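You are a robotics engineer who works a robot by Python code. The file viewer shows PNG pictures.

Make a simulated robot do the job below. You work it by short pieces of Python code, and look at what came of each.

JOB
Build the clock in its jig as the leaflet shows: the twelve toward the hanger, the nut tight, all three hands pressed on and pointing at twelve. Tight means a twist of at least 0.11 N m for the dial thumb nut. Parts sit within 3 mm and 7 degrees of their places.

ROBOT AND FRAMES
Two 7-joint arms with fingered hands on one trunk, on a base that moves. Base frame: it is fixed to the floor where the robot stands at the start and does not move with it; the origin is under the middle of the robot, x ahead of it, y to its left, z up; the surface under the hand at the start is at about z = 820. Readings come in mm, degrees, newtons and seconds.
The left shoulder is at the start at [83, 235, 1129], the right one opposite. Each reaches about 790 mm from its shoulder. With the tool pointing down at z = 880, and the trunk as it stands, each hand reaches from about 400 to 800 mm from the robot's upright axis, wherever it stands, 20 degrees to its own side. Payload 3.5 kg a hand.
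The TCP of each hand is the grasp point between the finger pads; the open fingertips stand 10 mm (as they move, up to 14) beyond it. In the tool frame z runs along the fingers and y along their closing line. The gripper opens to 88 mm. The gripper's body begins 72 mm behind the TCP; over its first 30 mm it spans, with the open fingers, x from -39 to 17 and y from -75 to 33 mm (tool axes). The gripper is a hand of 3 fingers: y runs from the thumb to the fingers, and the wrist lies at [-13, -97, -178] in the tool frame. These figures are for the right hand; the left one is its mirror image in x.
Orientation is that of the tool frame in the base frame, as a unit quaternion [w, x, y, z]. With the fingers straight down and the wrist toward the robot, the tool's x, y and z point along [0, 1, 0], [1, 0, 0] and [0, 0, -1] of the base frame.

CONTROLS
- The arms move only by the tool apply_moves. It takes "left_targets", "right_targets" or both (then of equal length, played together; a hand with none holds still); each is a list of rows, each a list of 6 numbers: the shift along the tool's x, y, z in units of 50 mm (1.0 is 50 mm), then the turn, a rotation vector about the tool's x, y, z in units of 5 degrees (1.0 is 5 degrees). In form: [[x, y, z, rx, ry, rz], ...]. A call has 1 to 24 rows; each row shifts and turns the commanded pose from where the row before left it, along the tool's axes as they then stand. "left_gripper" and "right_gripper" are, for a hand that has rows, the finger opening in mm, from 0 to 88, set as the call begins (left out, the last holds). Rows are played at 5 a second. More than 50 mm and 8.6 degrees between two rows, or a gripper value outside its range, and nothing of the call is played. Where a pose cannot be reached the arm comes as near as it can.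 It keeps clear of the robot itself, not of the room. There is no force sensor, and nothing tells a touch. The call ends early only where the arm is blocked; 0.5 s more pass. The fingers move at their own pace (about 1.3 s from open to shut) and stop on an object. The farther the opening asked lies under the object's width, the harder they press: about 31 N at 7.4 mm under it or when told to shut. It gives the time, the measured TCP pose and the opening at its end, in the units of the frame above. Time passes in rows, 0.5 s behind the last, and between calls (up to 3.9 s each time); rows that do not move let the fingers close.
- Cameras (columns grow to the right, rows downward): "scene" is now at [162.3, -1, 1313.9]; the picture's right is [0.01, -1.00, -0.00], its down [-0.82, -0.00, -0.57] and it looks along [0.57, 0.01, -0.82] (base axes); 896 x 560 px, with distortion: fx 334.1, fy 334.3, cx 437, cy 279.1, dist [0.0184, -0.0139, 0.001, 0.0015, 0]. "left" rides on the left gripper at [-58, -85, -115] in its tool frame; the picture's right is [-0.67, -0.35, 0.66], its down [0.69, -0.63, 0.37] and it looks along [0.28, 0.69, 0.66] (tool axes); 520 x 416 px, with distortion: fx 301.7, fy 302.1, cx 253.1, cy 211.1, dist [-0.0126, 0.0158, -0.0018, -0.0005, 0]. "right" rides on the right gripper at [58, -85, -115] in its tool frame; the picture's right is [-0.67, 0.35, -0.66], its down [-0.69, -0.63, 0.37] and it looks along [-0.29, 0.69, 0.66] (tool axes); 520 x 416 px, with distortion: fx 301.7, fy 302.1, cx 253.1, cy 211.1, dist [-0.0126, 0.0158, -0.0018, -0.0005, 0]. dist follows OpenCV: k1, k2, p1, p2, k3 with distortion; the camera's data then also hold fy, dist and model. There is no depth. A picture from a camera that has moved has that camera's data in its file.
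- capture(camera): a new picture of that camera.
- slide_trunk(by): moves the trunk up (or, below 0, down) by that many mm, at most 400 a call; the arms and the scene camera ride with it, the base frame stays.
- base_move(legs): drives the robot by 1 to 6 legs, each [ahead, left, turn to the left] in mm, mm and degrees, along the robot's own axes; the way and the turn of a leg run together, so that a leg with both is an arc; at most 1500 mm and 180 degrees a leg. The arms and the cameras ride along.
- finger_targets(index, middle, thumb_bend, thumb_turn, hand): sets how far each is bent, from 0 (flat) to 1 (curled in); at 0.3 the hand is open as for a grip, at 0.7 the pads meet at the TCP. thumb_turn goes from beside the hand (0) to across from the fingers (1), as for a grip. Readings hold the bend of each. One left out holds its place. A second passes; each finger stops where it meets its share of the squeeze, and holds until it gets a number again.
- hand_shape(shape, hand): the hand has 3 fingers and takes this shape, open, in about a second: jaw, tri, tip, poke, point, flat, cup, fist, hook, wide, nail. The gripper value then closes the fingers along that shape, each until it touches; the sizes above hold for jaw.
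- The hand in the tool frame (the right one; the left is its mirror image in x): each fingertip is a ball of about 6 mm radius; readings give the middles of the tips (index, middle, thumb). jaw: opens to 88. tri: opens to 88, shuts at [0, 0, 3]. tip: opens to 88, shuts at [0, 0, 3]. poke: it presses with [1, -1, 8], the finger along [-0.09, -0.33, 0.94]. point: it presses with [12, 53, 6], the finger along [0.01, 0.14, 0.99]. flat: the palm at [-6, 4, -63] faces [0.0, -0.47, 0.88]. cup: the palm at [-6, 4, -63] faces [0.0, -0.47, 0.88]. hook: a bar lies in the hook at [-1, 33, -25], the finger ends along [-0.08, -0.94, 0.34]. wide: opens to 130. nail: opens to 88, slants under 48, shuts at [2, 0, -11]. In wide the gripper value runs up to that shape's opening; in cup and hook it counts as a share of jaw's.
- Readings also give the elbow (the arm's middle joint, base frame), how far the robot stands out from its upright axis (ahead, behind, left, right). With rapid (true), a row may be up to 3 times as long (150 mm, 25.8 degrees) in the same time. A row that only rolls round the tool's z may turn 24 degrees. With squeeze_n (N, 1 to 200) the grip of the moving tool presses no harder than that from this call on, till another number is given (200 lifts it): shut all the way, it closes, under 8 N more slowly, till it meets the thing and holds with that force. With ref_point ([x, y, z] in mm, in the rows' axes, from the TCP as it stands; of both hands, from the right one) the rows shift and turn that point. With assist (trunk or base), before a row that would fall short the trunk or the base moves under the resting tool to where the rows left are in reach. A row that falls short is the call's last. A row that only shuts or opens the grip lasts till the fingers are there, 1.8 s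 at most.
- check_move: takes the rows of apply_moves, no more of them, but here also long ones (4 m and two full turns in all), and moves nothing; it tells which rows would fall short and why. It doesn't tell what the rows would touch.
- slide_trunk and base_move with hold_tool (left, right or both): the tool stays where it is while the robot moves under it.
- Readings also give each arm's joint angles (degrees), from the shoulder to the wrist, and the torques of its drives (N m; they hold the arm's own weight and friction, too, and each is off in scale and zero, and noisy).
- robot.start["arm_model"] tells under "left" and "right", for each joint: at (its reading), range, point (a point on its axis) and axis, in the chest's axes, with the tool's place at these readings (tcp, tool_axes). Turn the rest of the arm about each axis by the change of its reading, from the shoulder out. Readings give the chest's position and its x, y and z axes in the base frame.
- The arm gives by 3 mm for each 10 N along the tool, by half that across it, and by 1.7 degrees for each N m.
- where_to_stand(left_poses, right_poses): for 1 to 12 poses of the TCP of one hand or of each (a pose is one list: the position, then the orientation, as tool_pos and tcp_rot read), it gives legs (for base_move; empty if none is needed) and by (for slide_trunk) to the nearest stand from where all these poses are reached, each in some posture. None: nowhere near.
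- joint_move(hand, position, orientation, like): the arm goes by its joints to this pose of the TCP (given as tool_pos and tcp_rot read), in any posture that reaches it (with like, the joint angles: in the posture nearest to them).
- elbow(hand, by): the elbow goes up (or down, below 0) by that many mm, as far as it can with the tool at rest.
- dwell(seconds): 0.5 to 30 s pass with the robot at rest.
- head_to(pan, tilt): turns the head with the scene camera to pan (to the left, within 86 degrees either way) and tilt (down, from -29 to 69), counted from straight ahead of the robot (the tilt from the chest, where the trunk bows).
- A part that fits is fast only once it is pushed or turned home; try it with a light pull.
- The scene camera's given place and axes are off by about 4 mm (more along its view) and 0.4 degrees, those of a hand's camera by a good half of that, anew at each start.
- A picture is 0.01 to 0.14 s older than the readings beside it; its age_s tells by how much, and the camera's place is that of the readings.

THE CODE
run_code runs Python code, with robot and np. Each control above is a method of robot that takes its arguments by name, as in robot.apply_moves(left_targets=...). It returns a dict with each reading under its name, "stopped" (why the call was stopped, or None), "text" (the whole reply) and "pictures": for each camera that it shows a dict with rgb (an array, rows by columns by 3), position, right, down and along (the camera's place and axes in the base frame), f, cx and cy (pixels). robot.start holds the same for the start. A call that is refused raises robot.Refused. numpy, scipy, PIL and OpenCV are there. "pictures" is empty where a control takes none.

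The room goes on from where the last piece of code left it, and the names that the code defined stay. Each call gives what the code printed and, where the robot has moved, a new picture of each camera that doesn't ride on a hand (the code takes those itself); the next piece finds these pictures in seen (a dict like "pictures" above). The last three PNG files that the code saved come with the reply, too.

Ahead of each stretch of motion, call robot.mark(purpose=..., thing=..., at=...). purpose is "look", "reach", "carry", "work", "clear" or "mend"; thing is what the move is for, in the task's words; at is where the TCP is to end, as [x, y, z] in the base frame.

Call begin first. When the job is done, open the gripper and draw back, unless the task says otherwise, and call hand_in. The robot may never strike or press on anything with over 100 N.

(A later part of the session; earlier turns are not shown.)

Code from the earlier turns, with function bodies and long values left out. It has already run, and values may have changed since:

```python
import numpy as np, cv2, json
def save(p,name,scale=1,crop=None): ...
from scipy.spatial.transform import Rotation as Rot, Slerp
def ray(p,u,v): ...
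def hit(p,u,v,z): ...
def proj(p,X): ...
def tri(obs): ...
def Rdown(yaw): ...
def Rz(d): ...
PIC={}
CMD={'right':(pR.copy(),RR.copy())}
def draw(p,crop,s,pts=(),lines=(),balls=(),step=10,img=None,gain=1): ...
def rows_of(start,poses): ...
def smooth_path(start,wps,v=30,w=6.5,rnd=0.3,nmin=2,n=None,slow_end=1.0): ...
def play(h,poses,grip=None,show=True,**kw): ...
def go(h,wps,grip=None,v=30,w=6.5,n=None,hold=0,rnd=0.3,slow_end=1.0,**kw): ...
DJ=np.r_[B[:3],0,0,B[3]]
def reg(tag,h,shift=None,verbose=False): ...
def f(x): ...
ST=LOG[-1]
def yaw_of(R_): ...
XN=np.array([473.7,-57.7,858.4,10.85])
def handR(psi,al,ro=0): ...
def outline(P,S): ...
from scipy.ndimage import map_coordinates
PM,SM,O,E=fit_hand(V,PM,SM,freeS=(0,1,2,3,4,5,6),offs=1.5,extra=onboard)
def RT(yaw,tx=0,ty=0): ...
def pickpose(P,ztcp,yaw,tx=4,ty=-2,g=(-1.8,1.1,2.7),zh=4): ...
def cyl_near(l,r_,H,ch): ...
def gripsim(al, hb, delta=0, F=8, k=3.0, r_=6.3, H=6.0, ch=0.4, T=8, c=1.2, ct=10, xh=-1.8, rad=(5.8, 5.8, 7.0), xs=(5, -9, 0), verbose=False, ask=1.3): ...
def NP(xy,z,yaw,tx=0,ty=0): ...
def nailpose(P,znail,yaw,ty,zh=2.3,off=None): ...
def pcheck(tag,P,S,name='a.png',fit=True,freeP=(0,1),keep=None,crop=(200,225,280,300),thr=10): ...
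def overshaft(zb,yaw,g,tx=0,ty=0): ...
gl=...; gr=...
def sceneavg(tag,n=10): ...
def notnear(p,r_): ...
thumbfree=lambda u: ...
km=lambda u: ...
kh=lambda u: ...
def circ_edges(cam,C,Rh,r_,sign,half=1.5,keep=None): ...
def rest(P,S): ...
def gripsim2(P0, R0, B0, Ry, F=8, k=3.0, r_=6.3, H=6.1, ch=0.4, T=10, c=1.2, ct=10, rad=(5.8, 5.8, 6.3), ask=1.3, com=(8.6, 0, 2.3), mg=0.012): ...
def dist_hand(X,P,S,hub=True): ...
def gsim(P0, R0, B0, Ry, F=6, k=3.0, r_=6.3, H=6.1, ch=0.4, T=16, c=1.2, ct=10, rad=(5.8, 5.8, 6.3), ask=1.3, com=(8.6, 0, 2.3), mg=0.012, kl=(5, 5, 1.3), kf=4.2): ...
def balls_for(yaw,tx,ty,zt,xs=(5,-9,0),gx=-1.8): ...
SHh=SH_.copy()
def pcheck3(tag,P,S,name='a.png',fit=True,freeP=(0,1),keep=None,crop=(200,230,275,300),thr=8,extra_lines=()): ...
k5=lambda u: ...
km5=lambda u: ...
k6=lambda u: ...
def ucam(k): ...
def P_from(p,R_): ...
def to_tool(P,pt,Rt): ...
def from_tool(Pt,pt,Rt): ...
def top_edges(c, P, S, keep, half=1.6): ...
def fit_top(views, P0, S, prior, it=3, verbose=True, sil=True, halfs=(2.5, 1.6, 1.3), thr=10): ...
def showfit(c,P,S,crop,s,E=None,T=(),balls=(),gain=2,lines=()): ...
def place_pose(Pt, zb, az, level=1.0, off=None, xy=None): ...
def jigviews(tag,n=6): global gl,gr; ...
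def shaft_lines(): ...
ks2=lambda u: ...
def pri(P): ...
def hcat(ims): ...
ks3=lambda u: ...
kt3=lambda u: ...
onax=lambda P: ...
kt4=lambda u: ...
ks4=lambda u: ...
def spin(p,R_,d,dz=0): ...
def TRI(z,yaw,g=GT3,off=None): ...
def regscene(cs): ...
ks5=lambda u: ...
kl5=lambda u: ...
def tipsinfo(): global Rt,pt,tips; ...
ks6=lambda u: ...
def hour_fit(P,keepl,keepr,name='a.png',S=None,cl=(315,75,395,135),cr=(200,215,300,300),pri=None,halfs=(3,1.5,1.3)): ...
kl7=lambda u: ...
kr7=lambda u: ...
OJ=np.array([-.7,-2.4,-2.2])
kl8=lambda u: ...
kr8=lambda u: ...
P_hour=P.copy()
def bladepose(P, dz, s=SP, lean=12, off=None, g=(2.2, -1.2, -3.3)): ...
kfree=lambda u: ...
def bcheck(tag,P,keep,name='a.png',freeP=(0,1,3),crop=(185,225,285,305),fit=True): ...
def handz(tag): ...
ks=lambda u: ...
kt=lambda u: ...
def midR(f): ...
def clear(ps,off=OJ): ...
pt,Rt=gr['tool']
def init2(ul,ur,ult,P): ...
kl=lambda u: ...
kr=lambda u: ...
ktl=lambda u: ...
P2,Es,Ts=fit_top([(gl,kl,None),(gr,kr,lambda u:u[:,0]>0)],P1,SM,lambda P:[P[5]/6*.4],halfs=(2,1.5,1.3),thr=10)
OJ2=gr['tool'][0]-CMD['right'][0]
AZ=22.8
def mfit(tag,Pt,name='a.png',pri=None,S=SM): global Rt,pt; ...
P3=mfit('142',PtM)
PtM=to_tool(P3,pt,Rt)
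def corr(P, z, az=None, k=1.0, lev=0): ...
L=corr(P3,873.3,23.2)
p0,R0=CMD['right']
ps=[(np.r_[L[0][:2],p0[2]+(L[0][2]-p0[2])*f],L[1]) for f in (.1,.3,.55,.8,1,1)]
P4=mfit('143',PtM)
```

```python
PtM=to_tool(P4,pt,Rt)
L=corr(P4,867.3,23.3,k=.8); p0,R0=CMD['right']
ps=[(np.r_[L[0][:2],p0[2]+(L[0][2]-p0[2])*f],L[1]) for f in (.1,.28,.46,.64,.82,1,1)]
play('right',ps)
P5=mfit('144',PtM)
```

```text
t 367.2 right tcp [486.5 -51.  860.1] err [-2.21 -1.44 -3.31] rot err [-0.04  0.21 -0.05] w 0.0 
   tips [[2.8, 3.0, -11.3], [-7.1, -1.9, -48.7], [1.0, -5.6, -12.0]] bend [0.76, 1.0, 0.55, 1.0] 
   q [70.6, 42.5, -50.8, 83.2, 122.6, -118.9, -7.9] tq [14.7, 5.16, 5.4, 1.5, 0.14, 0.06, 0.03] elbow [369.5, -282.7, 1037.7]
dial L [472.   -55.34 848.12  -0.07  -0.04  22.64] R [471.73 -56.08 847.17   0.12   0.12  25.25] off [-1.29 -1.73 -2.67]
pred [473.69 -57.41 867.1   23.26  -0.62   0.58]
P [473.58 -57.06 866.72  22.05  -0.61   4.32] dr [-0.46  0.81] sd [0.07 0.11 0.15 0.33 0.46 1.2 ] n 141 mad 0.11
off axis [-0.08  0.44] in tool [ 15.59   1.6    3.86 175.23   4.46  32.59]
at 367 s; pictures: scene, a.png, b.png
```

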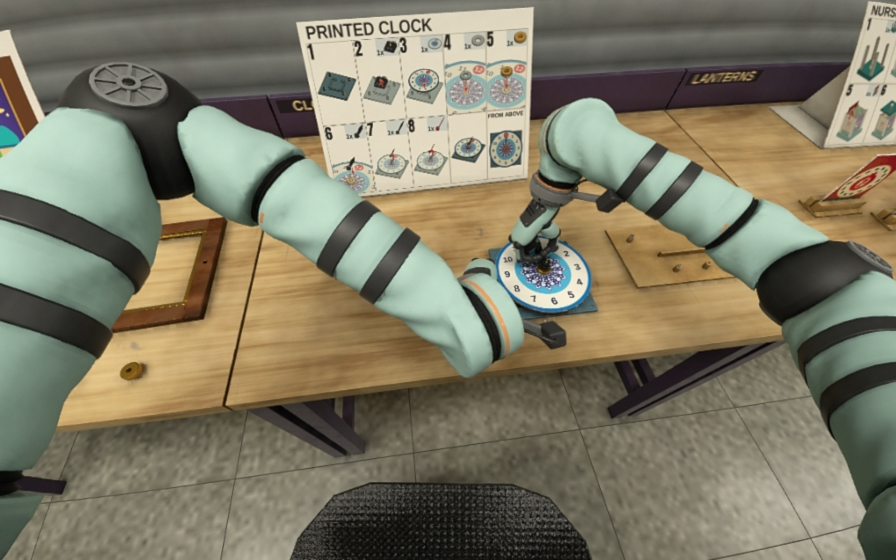

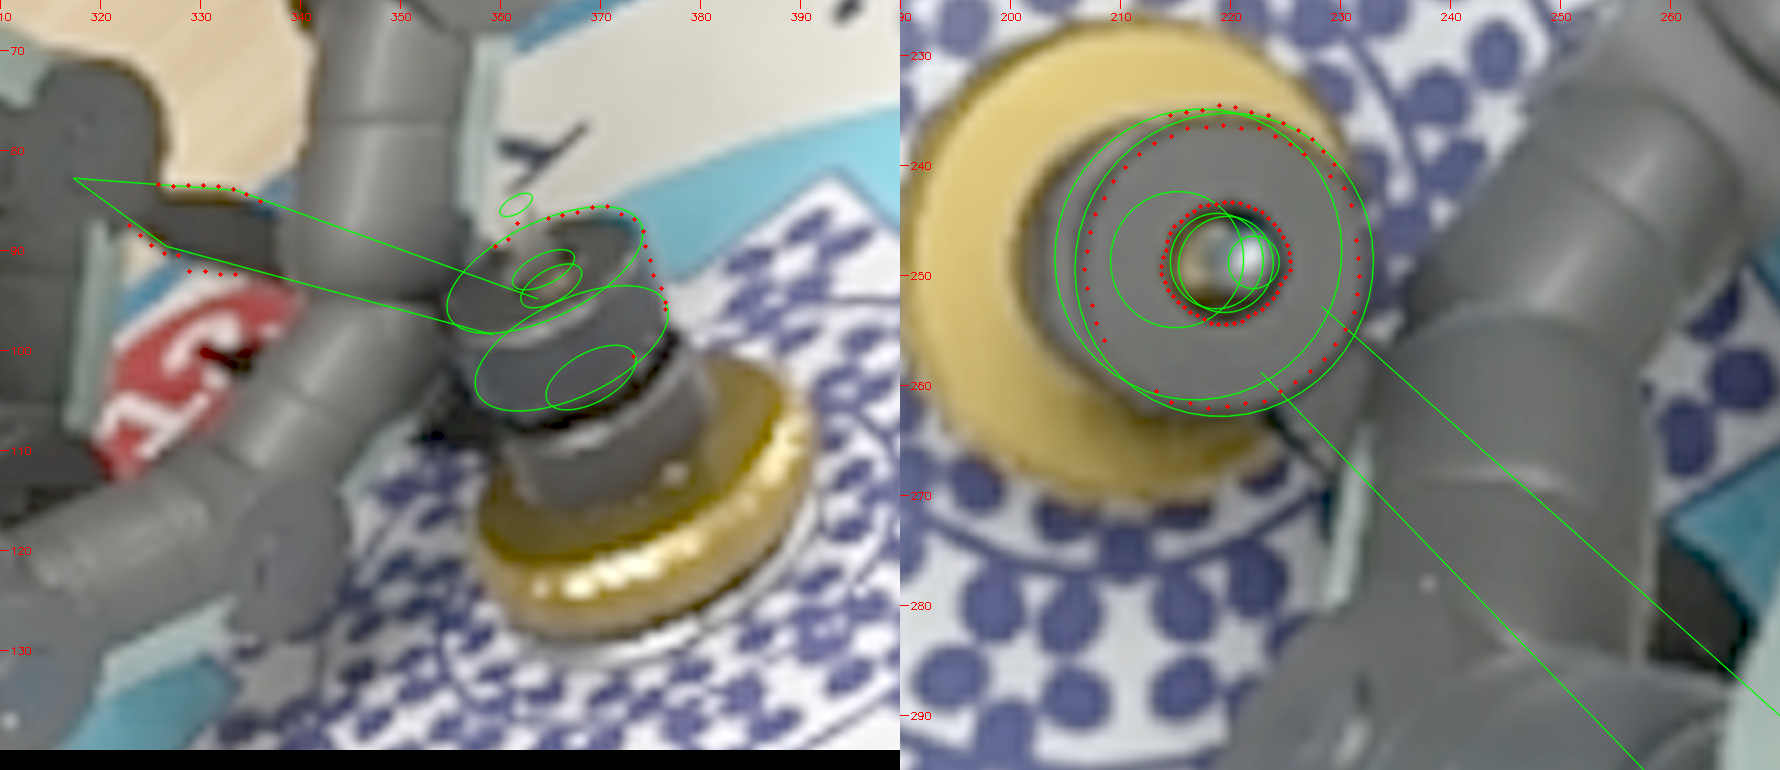

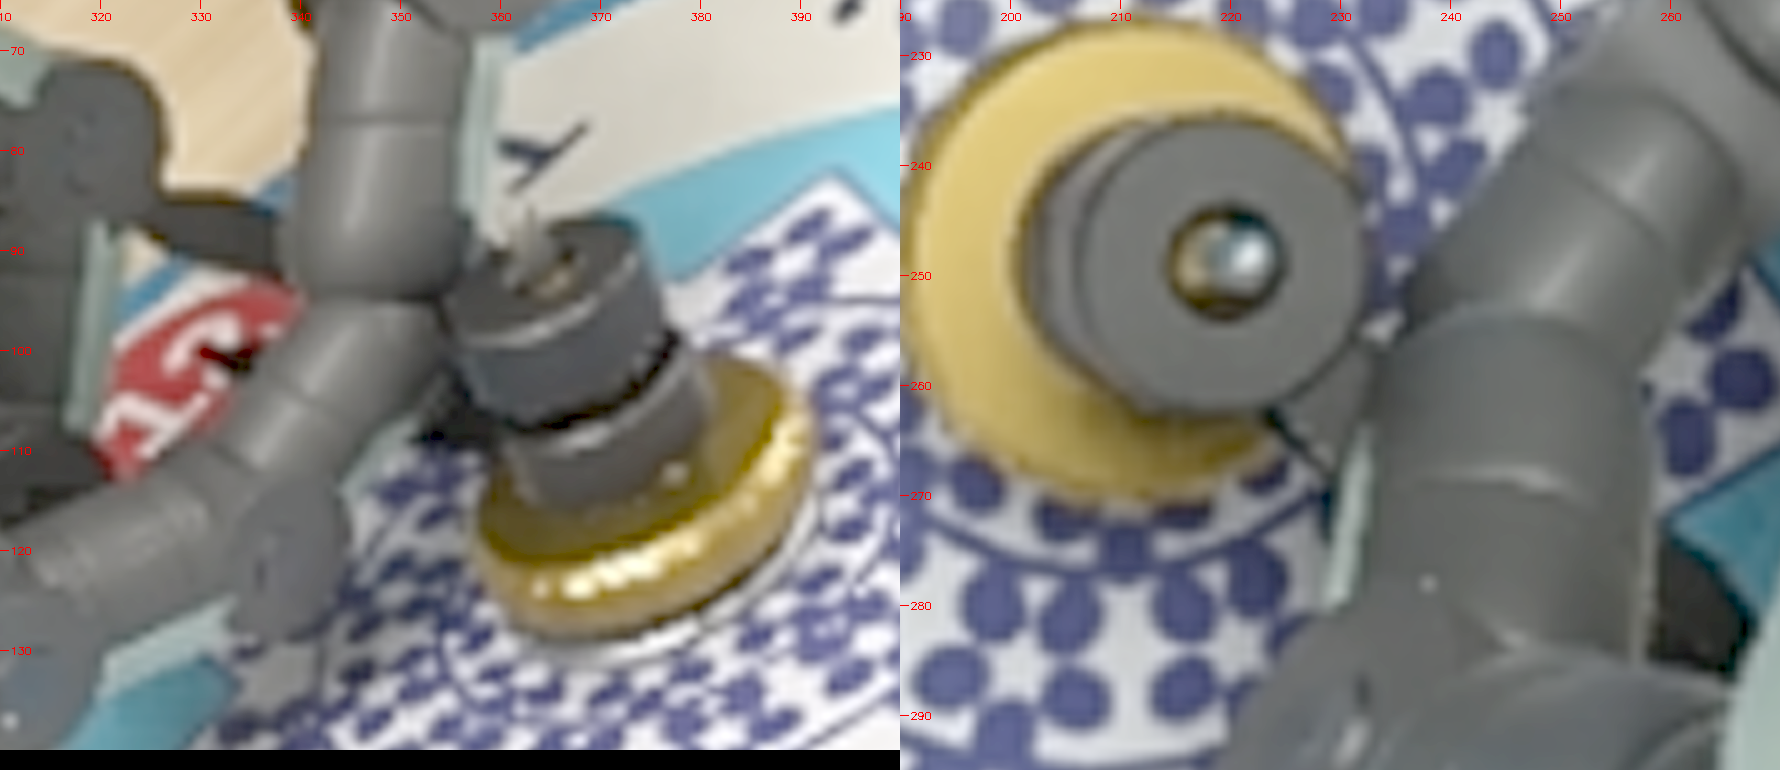

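```python
def rect(g,R=92,s=5,z=847.8,yaw=0):
    a=np.arange(-R*s,R*s)/s; U,V=np.meshgrid(a,a); Q=Rz(yaw)
    X=np.c_[-V.ravel(),-U.ravel(),np.zeros(U.size)]@Q.T+np.r_[DJ[:2],z]
    u=proj(g,X).astype(np.float32); return cv2.remap(g['avg'],u[:,0].reshape(U.shape),u[:,1].reshape(U.shape),cv2.INTER_CUBIC)
def star_yaw(g,r0=38,r1=46):
    a=np.radians(np.arange(0,360,.25)); out=[]
    I=0
    for r_ in np.arange(r0,r1,.5):
        X=np.c_[DJ[0]+r_*np.cos(a),DJ[1]+r_*np.sin(a),np.full(len(a),847.8)]; u=proj(g,X)
        px=np.stack([map_coordinates(g['avg'][...,k],[u[:,1],u[:,0]],order=1,mode='nearest') for k in range(3)],1)
        I=I+px
    return np.degrees(a),I/len(np.arange(r0,r1,.5))
ims=[]
for k in ('141',):
    for h in('left','right'):
        g=reg(k,h); g['avg']=PIC[k+'_'+h[0]]['avg']; im=np.clip(rect(g,yaw=23.3),0,255).astype(np.uint8).copy()
        n=im.shape[0]//2
        for a in range(0,180,30):
            d=np.array([np.sin(np.radians(a)),-np.cos(np.radians(a))])*n
            cv2.line(im,tuple((n-d).round().astype(int).tolist()),tuple((n+d).round().astype(int).tolist()),(0,255,0),1,cv2.LINE_AA)
        ims.append(im)
save(hcat(ims),'a.png',1)
```

```text
at 367 s; pictures: a.png
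```

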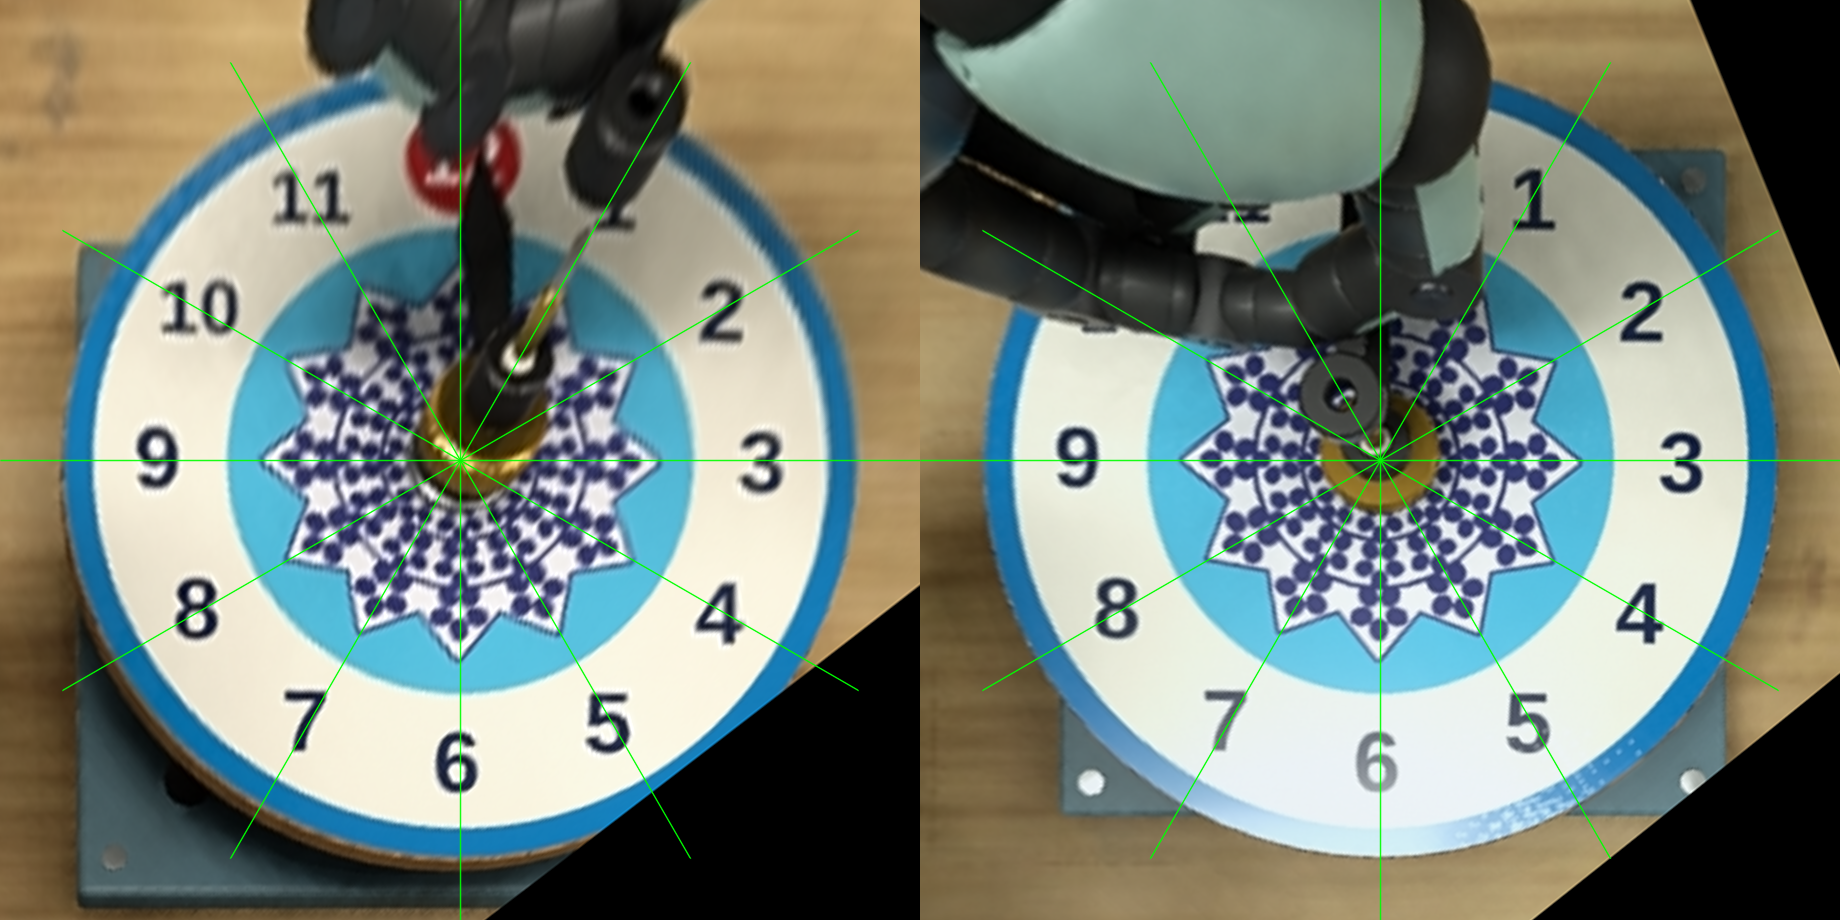

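```python
robot.mark(purpose='clear',thing='minute hand',at=[487,-51,862])
p0,R0=CMD['right']
play('right',[(p0+[0,0,z],R0) for z in (0.3,1.2,2.0)],grip=12)
jigviews('145'); pt,Rt=gr['tool']
cl=(305,65,395,140); cr=(195,220,285,305)
Pg=np.r_[XN[:2],866.3,22.5,-4,0]
save(hcat([showfit(gl,Pg,SM,cl,10,None,gain=2.2,lines=shaft_lines()),showfit(gr,Pg,SM,cr,10,None,gain=2,lines=outline(P_hour,SHh)[2:3])]),'a.png',1)
save(hcat([draw(gl,cl,10,gain=2.2,img=gl['avg']),draw(gr,cr,10,gain=2,img=gr['avg'])]),'b.png',1)
```

```text
t 368.7 right tcp [485.7 -52.  863.2] err [-3.01 -2.44 -2.21] rot err [-0.04  0.21 -0.05] w 11.7 
   tips [[1.8, 12.1, -9.1], [-8.0, -3.1, -40.0], [2.4, -12.9, -12.1]] bend [0.72, 0.93, 0.5, 1.0] 
   q [70.8, 42.7, -50.8, 83.3, 123.0, -119.1, -7.8] tq [14.97, 5.41, 5.4, 1.5, 0.13, 0.07, 0.0] elbow [368.3, -284.6, 1036.2]
dial L [471.98 -55.4  848.17  -0.12  -0.01  22.96] R [472.09 -56.73 847.8    0.13   0.08  23.75] off [-1.01 -1.85 -2.89]
at 369 s; pictures: scene, a.png, b.png
```

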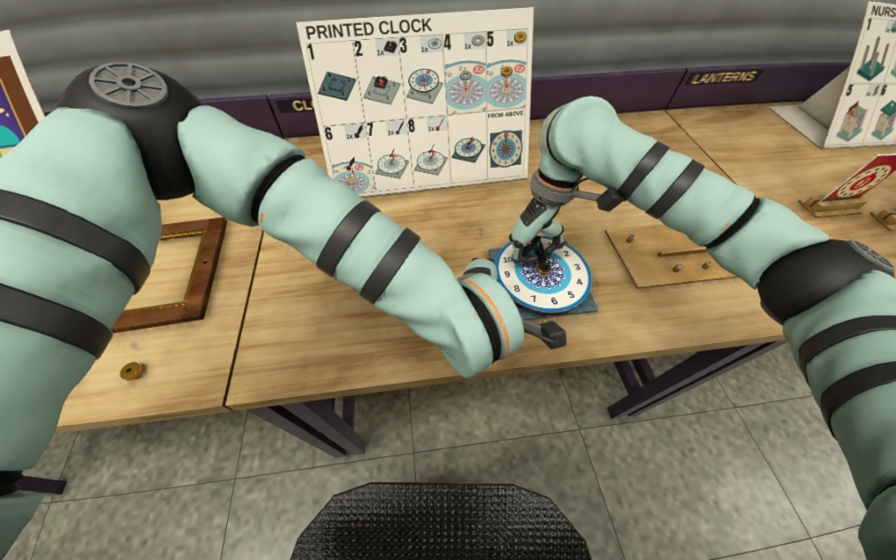

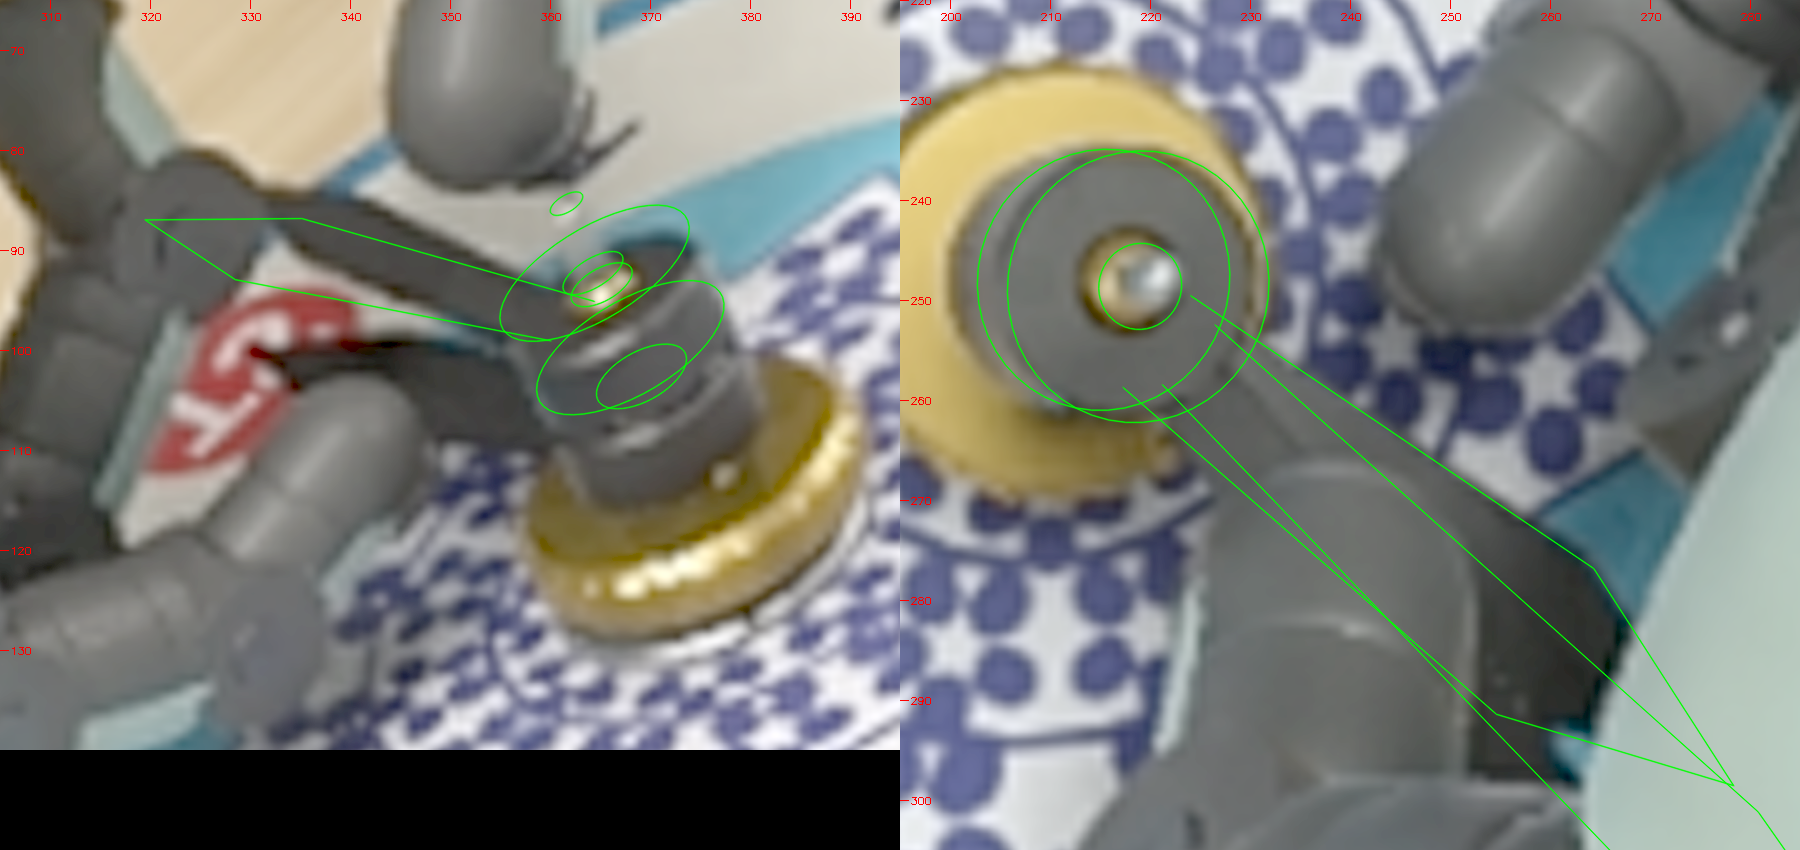

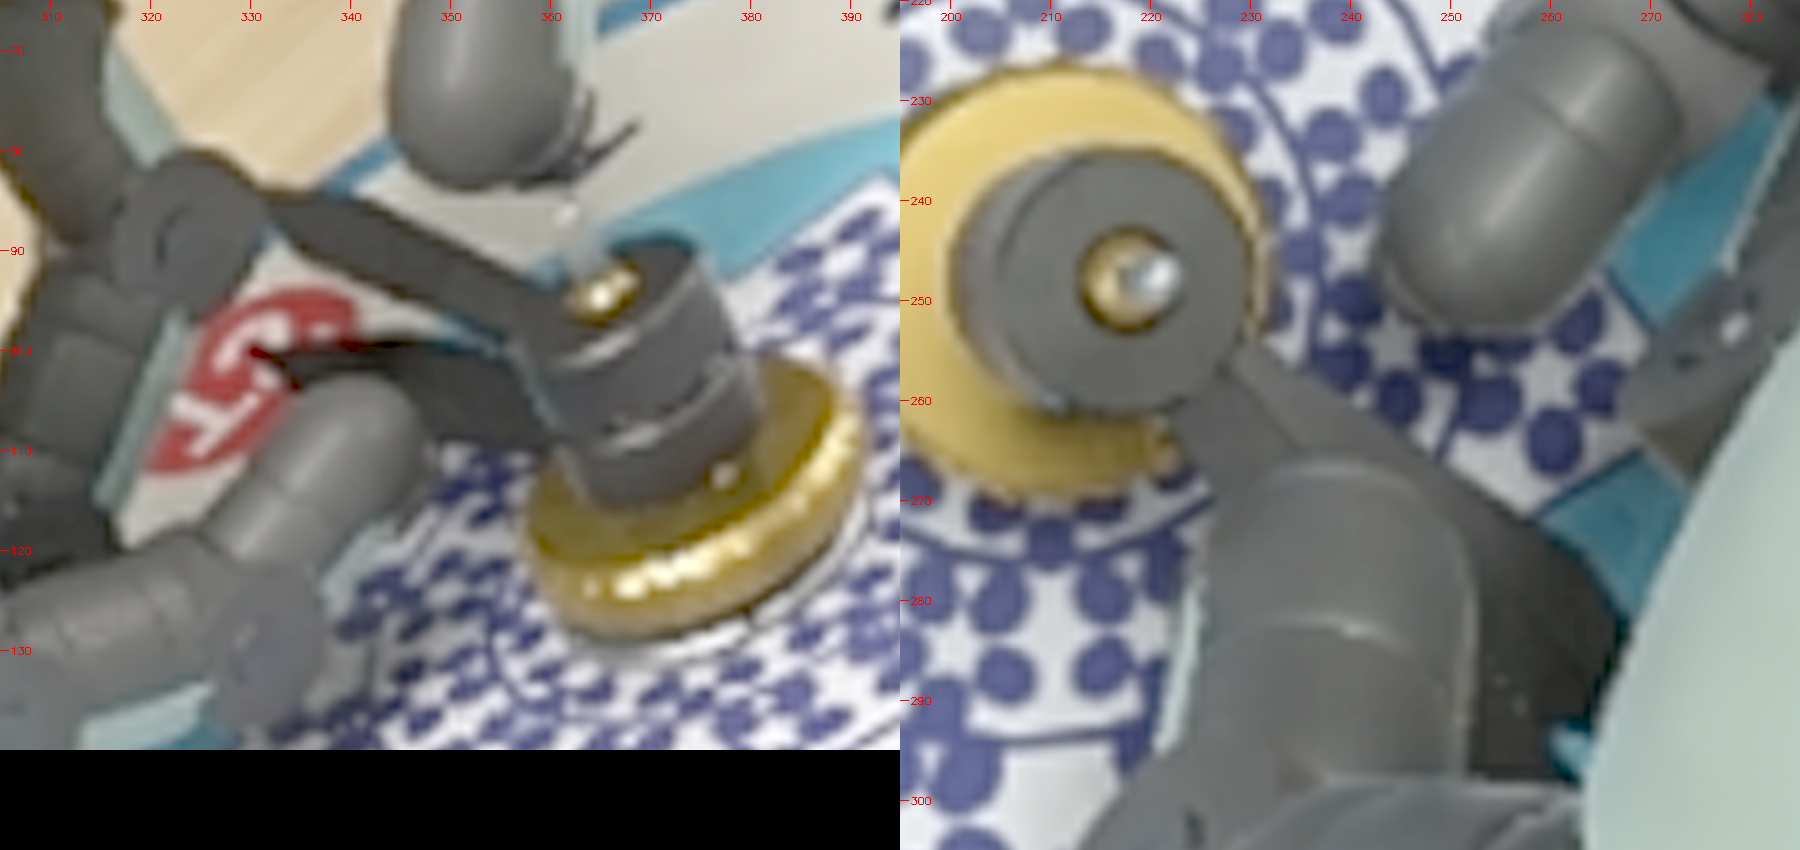

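```python
Pg=np.r_[XN[:2],864.3,17,-1,0]
kl=lambda u:((u[:,0]>334)&(u[:,0]<354)&(u[:,1]<98))|((u[:,0]>366)&(u[:,1]<100))
kr=lambda u:((u[:,0]>259)&(u[:,0]<264)&(u[:,1]<300)&(u[:,1]>293))|((u[:,0]>212)&(u[:,0]<231)&(u[:,1]<250))|((u[:,0]>220)&(u[:,0]<226)&(u[:,1]>262)&(u[:,1]<266))
P6,Es,Ts=fit_top([(gl,kl,lambda u:u[:,1]>96),(gr,kr,lambda u:u[:,0]>0)],Pg,SM,lambda P:onax(P)+[P[5]/3*.4],halfs=(2.5,1.5,1.3),thr=8)
save(hcat([showfit(gl,P6,SM,cl,10,Es[0],Ts[0],gain=2.2,lines=shaft_lines()),showfit(gr,P6,SM,cr,10,Es[1],Ts[1],gain=2.4)]),'a.png',1)
for uv in((228.5,256.5),(235,265),(260.5,294),(262.5,298)):
    X=hit(gr,*uv,865.5); d=X[:2]-XN[:2]; print(uv,np.linalg.norm(d).round(1),np.degrees(np.arctan2(d[1],d[0])).round(1))
```

```text
P [473.63 -57.63 863.74  15.78  -3.21  -3.12] dr [-0.3   0.87] sd [0.05 0.11 0.11 0.2  0.28 0.97] n 183 mad 0.22
(228.5, 256.5) 8.0 32.9
(235, 265) 13.2 25.1
(260.5, 294) 33.1 20.4
(262.5, 298) 35.3 19.3
at 369 s; pictures: a.png
```

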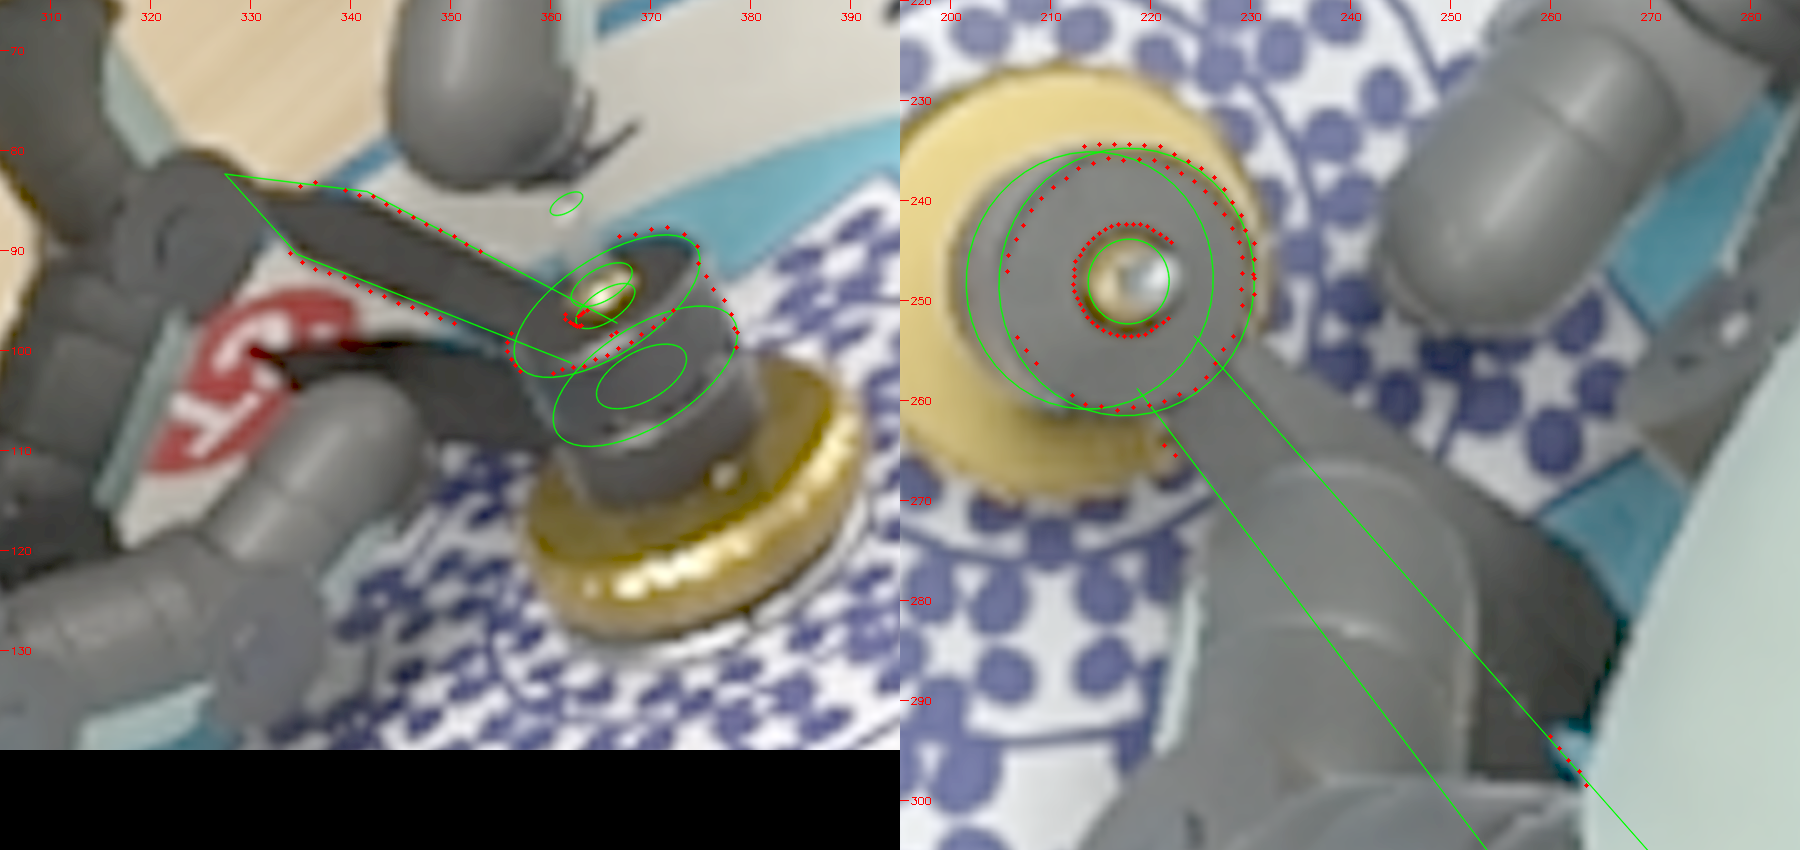

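```python
print(SHh)
AZ=22.8; eS=Rz(AZ)[:,0]; eL=Rz(AZ)[:,1]
def straddle(s,lat,zball,off=None,R_=None,g=(2.4,-.4,-12)):
    R_=Rdown(AZ+90) if R_ is None else R_
    return (np.r_[XN[:2],0]+eS*s+eL*lat+[0,0,zball]-R_@np.array(g)-(OJ if off is None else off),R_)
p0,R0=CMD['right']; off0=pt-p0
g=np.array([2.4,-.4,-10.6]); m0=pt+Rt@g; print('mid now',(m0-np.r_[XN[:2],0])@eS,(m0-np.r_[XN[:2],0])@eL,m0[2])
Rv=Rdown(AZ+90); sl=Slerp([0,1],Rot.from_matrix(np.array([R0,Rv])))
OF=np.array([-1.5,-2.1,-2.5])
wps=[straddle(15,2,878,OF,sl(.3).as_matrix(),g),straddle(38,-2,882,OF,sl(.85).as_matrix(),g),straddle(56,-3.2,875,OF),straddle(56,-3.2,862.7,OF)]
ps=smooth_path(CMD['right'],wps,v=11,w=5.5,rnd=.4)
print(len(ps))
for p,R_ in ps:
    T=np.array([p+OF+R_@np.array(t) for t in([1.8,14.1,-8.7],[2.4,-14.9,-11.8])])-np.r_[XN[:2],0]; print(np.c_[T@eS,T@eL,T[:,2]].round(1).tolist())
print(robot.check_move(right_targets=rows_of(CMD['right'],ps))['text'])
```

```text
[ 6.35  6.17  2.9  31.88  4.6  45.38  1.3   3.  ]
mid now 13.9435679603803 4.746201303447138 872.2933935549626
10
[[13.0, 16.4, 865.5], [14.8, -8.2, 881.1]]
[[14.1, 15.5, 869.3], [15.5, -10.2, 883.0]]
[[18.4, 14.7, 872.5], [19.2, -12.1, 884.1]]
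[[25.8, 13.9, 875.0], [26.2, -13.7, 884.2]]
[[33.2, 13.0, 877.3], [33.1, -15.3, 884.3]]
[[41.0, 12.2, 877.9], [40.7, -16.5, 882.8]]
[[49.9, 11.7, 874.4], [49.4, -17.2, 878.3]]
[[56.3, 11.3, 869.0], [55.7, -17.7, 872.2]]
[[56.6, 11.3, 861.9], [56.0, -17.7, 865.0]]
[[56.6, 11.3, 859.4], [56.0, -17.7, 862.5]]
every row is in reach
right fingertips at the last pose, as now bent (base frame): [[522.0, -26.0, 860.0], [536.0, -37.0, 890.0], [531.0, -49.0, 862.0]]
at 369 s; pictures: scene
```

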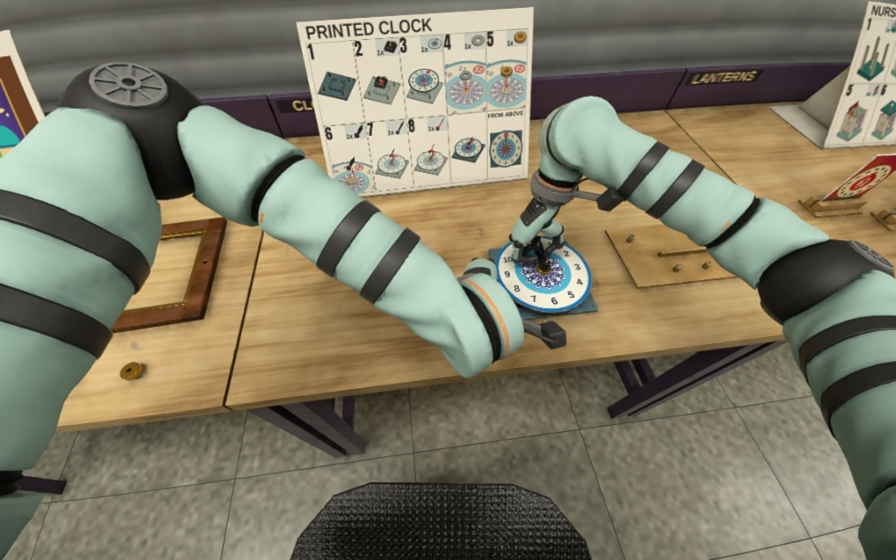

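```python
wps[-1]=straddle(56,-3.2,863.3,OF)
robot.mark(purpose='reach',thing='minute hand',at=[float(x) for x in wps[-1][0].round()])
ps=smooth_path(CMD['right'],wps,v=11,w=5.5,rnd=.4)
play('right',ps+[ps[-1]],grip=16)
jigviews('146'); pt,Rt=gr['tool']
def tipsl():
    T=np.array([pt+Rt@np.array(t) for t in ST['right_fingertips']]); D=T-np.r_[XN[:2],0]; print('tips s,lat,z',np.c_[D@eS,D@eL,D[:,2]].round(1).tolist()); return T
T=tipsl()
cl=(295,65,395,140); cr=(130,150,280,300)
save(hcat([showfit(gl,P6,SM,cl,9,None,gain=2.2,lines=shaft_lines()),showfit(gr,P6,SM,cr,6,None,gain=2,balls=[(T[0],5.8),(T[2],6.2)])]),'a.png',1)
save(hcat([draw(gl,cl,9,gain=2.2,img=gl['avg']),draw(gr,cr,6,gain=2,img=gr['avg'])]),'b.png',1)
```

```text
t 371.1 right tcp [526.7 -36.8 852. ] err [-3.38 -1.45 -1.8 ] rot err [ 0.18  0.27 -0.07] w 15.8 
   tips [[1.0, 14.1, -9.6], [-8.0, -3.1, -40.0], [1.2, -15.8, -13.1]] bend [0.72, 0.93, 0.5, 1.0] 
   q [60.3, 40.2, -32.1, 71.2, 124.3, -105.0, -34.5] tq [14.34, 6.11, 4.67, 2.78, 0.27, 0.3, 0.11] elbow [349.9, -296.0, 993.6]
dial L [472.   -55.29 848.15  -0.08  -0.03  23.09] R [472.6  -56.09 848.33   0.1   -0.01  23.08] off [-1.8  -1.81 -2.55]
tips s,lat,z [[57.2, 11.6, 860.9], [66.4, -5.7, 891.2], [57.1, -18.3, 864.3]]
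at 371 s; pictures: scene, a.png, b.png
```

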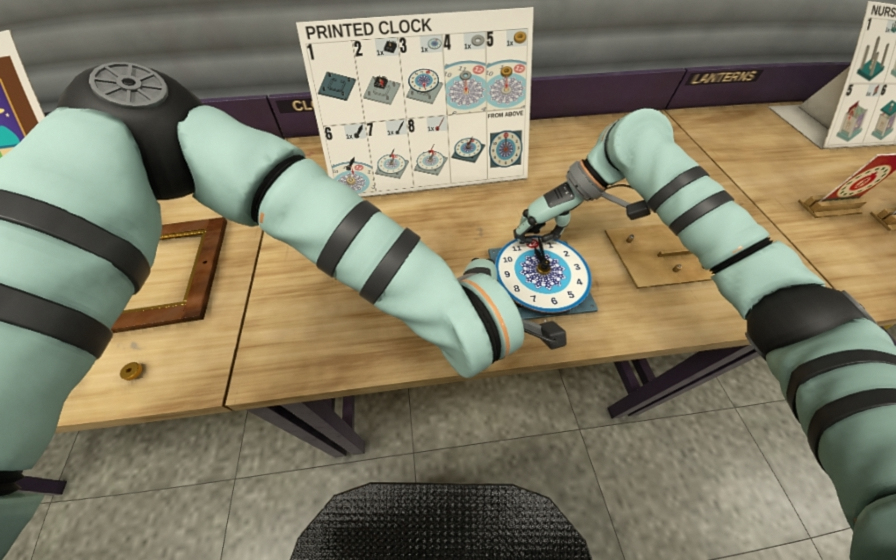

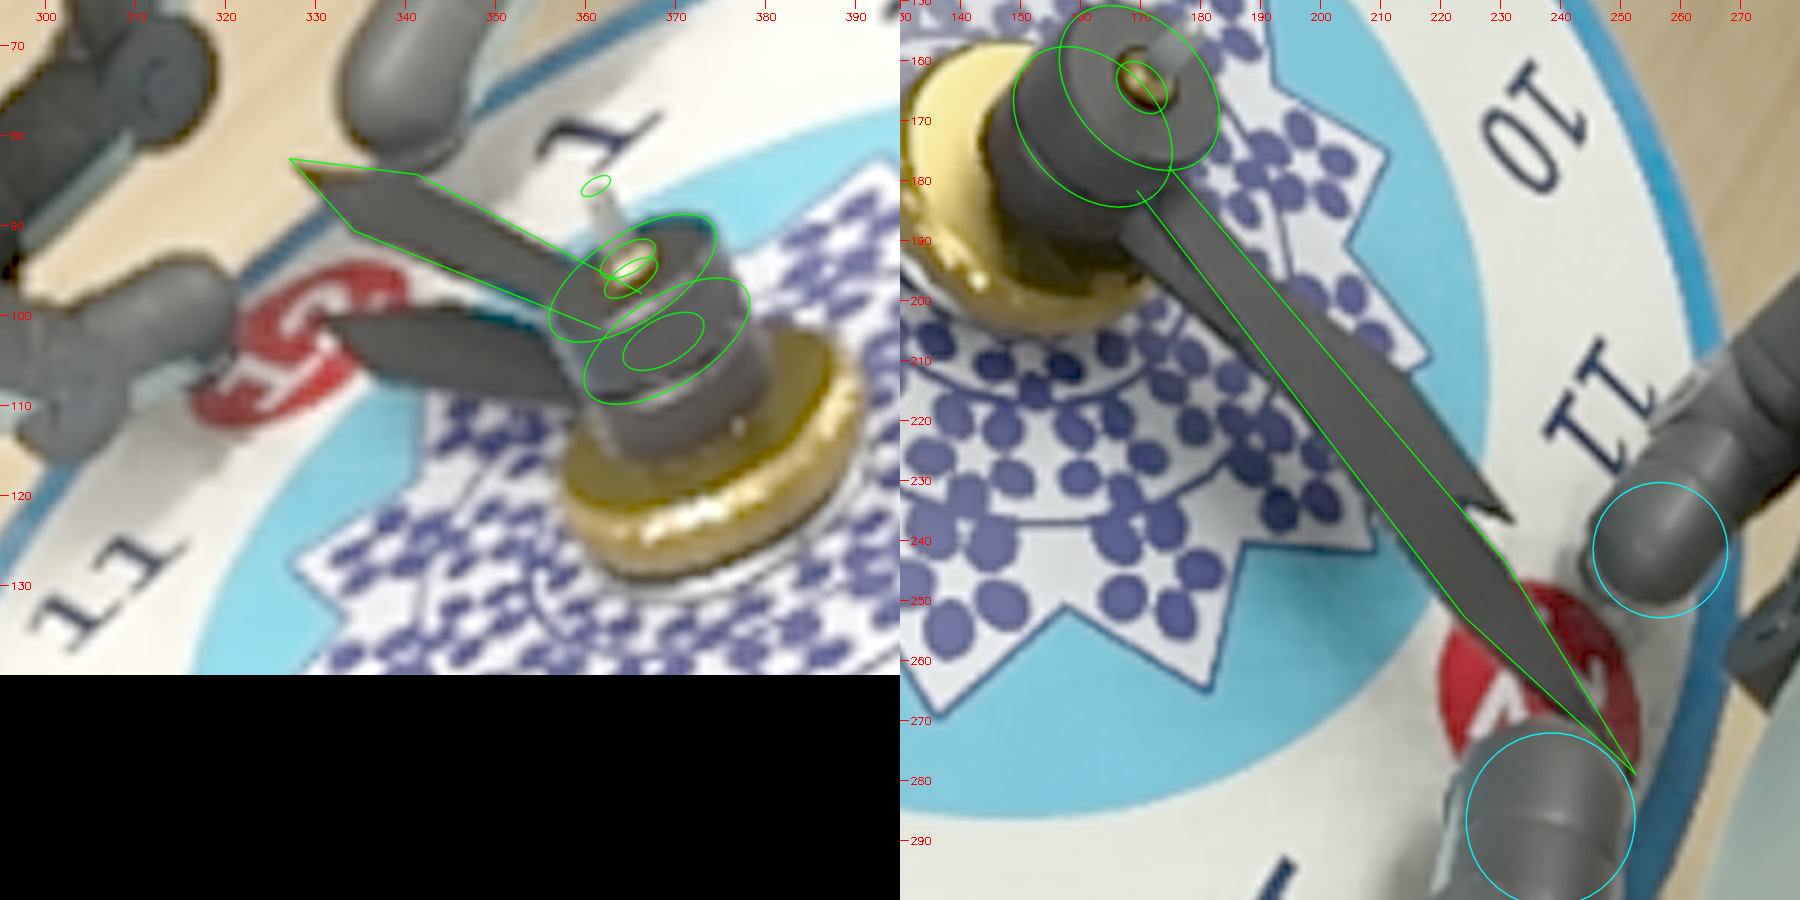

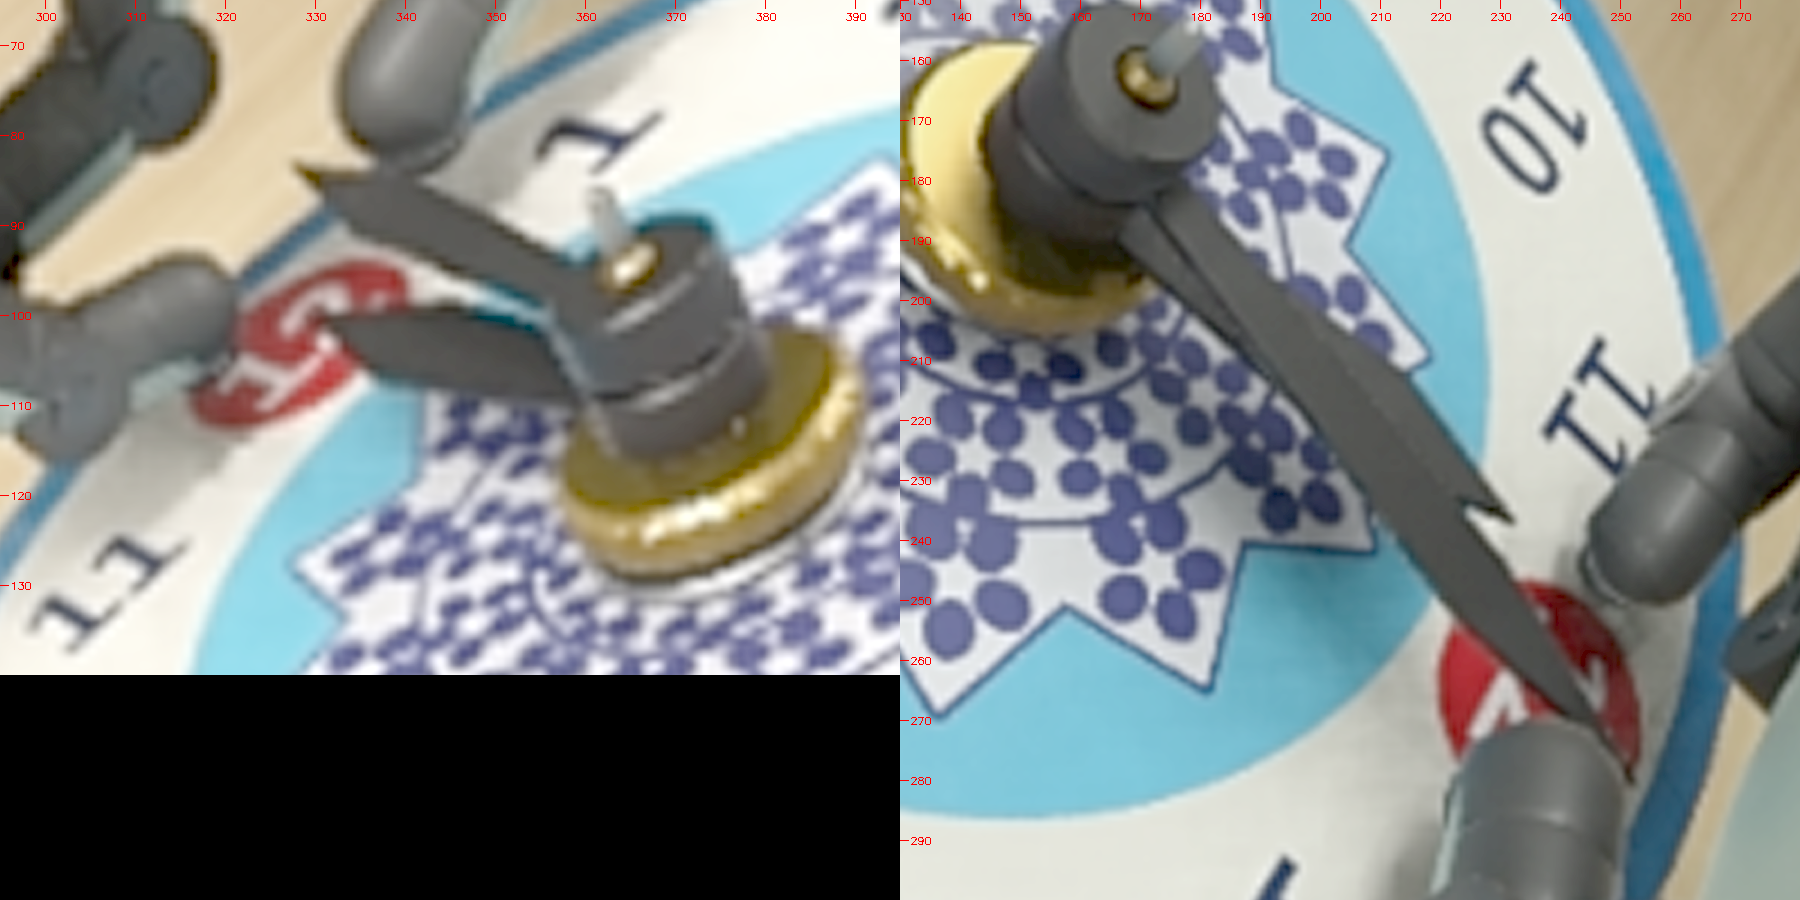

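```python
kl=lambda u:((u[:,0]>327)&(u[:,0]<352)&(u[:,1]<97)&~((u[:,0]>335)&(u[:,0]<344)&(u[:,1]<86)))|((u[:,0]>366)&(u[:,1]<100))
kr=lambda u:((u[:,1]>238)&(u[:,1]<268))|((u[:,1]>218)&(u[:,0]<212)&(u[:,1]<245))|((u[:,0]>176)&(u[:,1]<178))
def mfit2(P,kl,kr,pri=None,cr=(130,140,280,290)):
    P,Es,Ts=fit_top([(gl,kl,lambda u:u[:,1]>96),(gr,kr,lambda u:u[:,1]>160)],P,SM,pri or (lambda P:onax(P)+[P[5]/3*.4]),halfs=(2.5,1.5,1.3),thr=8)
    save(hcat([showfit(gl,P,SM,cl,9,Es[0],Ts[0],gain=2.2,lines=shaft_lines()),showfit(gr,P,SM,cr,6,Es[1],Ts[1],gain=2.4)]),'a.png',1); return P
P7=mfit2(P6,kl,kr)
for nm,ul,ur in (('minute tip',(327.6,83.2),(252.6,280.6)),('hour tip',(330.3,100.0),(232.5,237)),('pin top',(361.6,86.2),(179,155.5)),('brass top',(364.8,94),(171.3,163.2))):
    X,e=tri([(gl,*ul),(gr,*ur)]); d=X[:2]-XN[:2]; print(nm,X,e,np.linalg.norm(d).round(1),np.degrees(np.arctan2(d[1],d[0])).round(1))
save(draw(gr,(135,140,200,205),14,gain=2.6,img=gr['avg']),'b.png',1)
```

```text
P [473.5  -57.57 864.28  15.75  -3.91  -3.46] dr [0.18 0.46] sd [0.07 0.08 0.09 0.11 0.14 0.67] n 185 mad 0.22
minute tip [536.32 -40.02 860.46] [0.23, 0.23] 65.1 15.6
hour tip [513.48 -36.04 858.49] [0.33, 0.33] 45.2 28.3
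pin top [473.87 -57.53 877.61] [0.11, 0.11] 0.2 -9.8
brass top [473.91 -57.51 871.21] [0.02, 0.02] 0.3 -2.8
at 371 s; pictures: a.png, b.png
```

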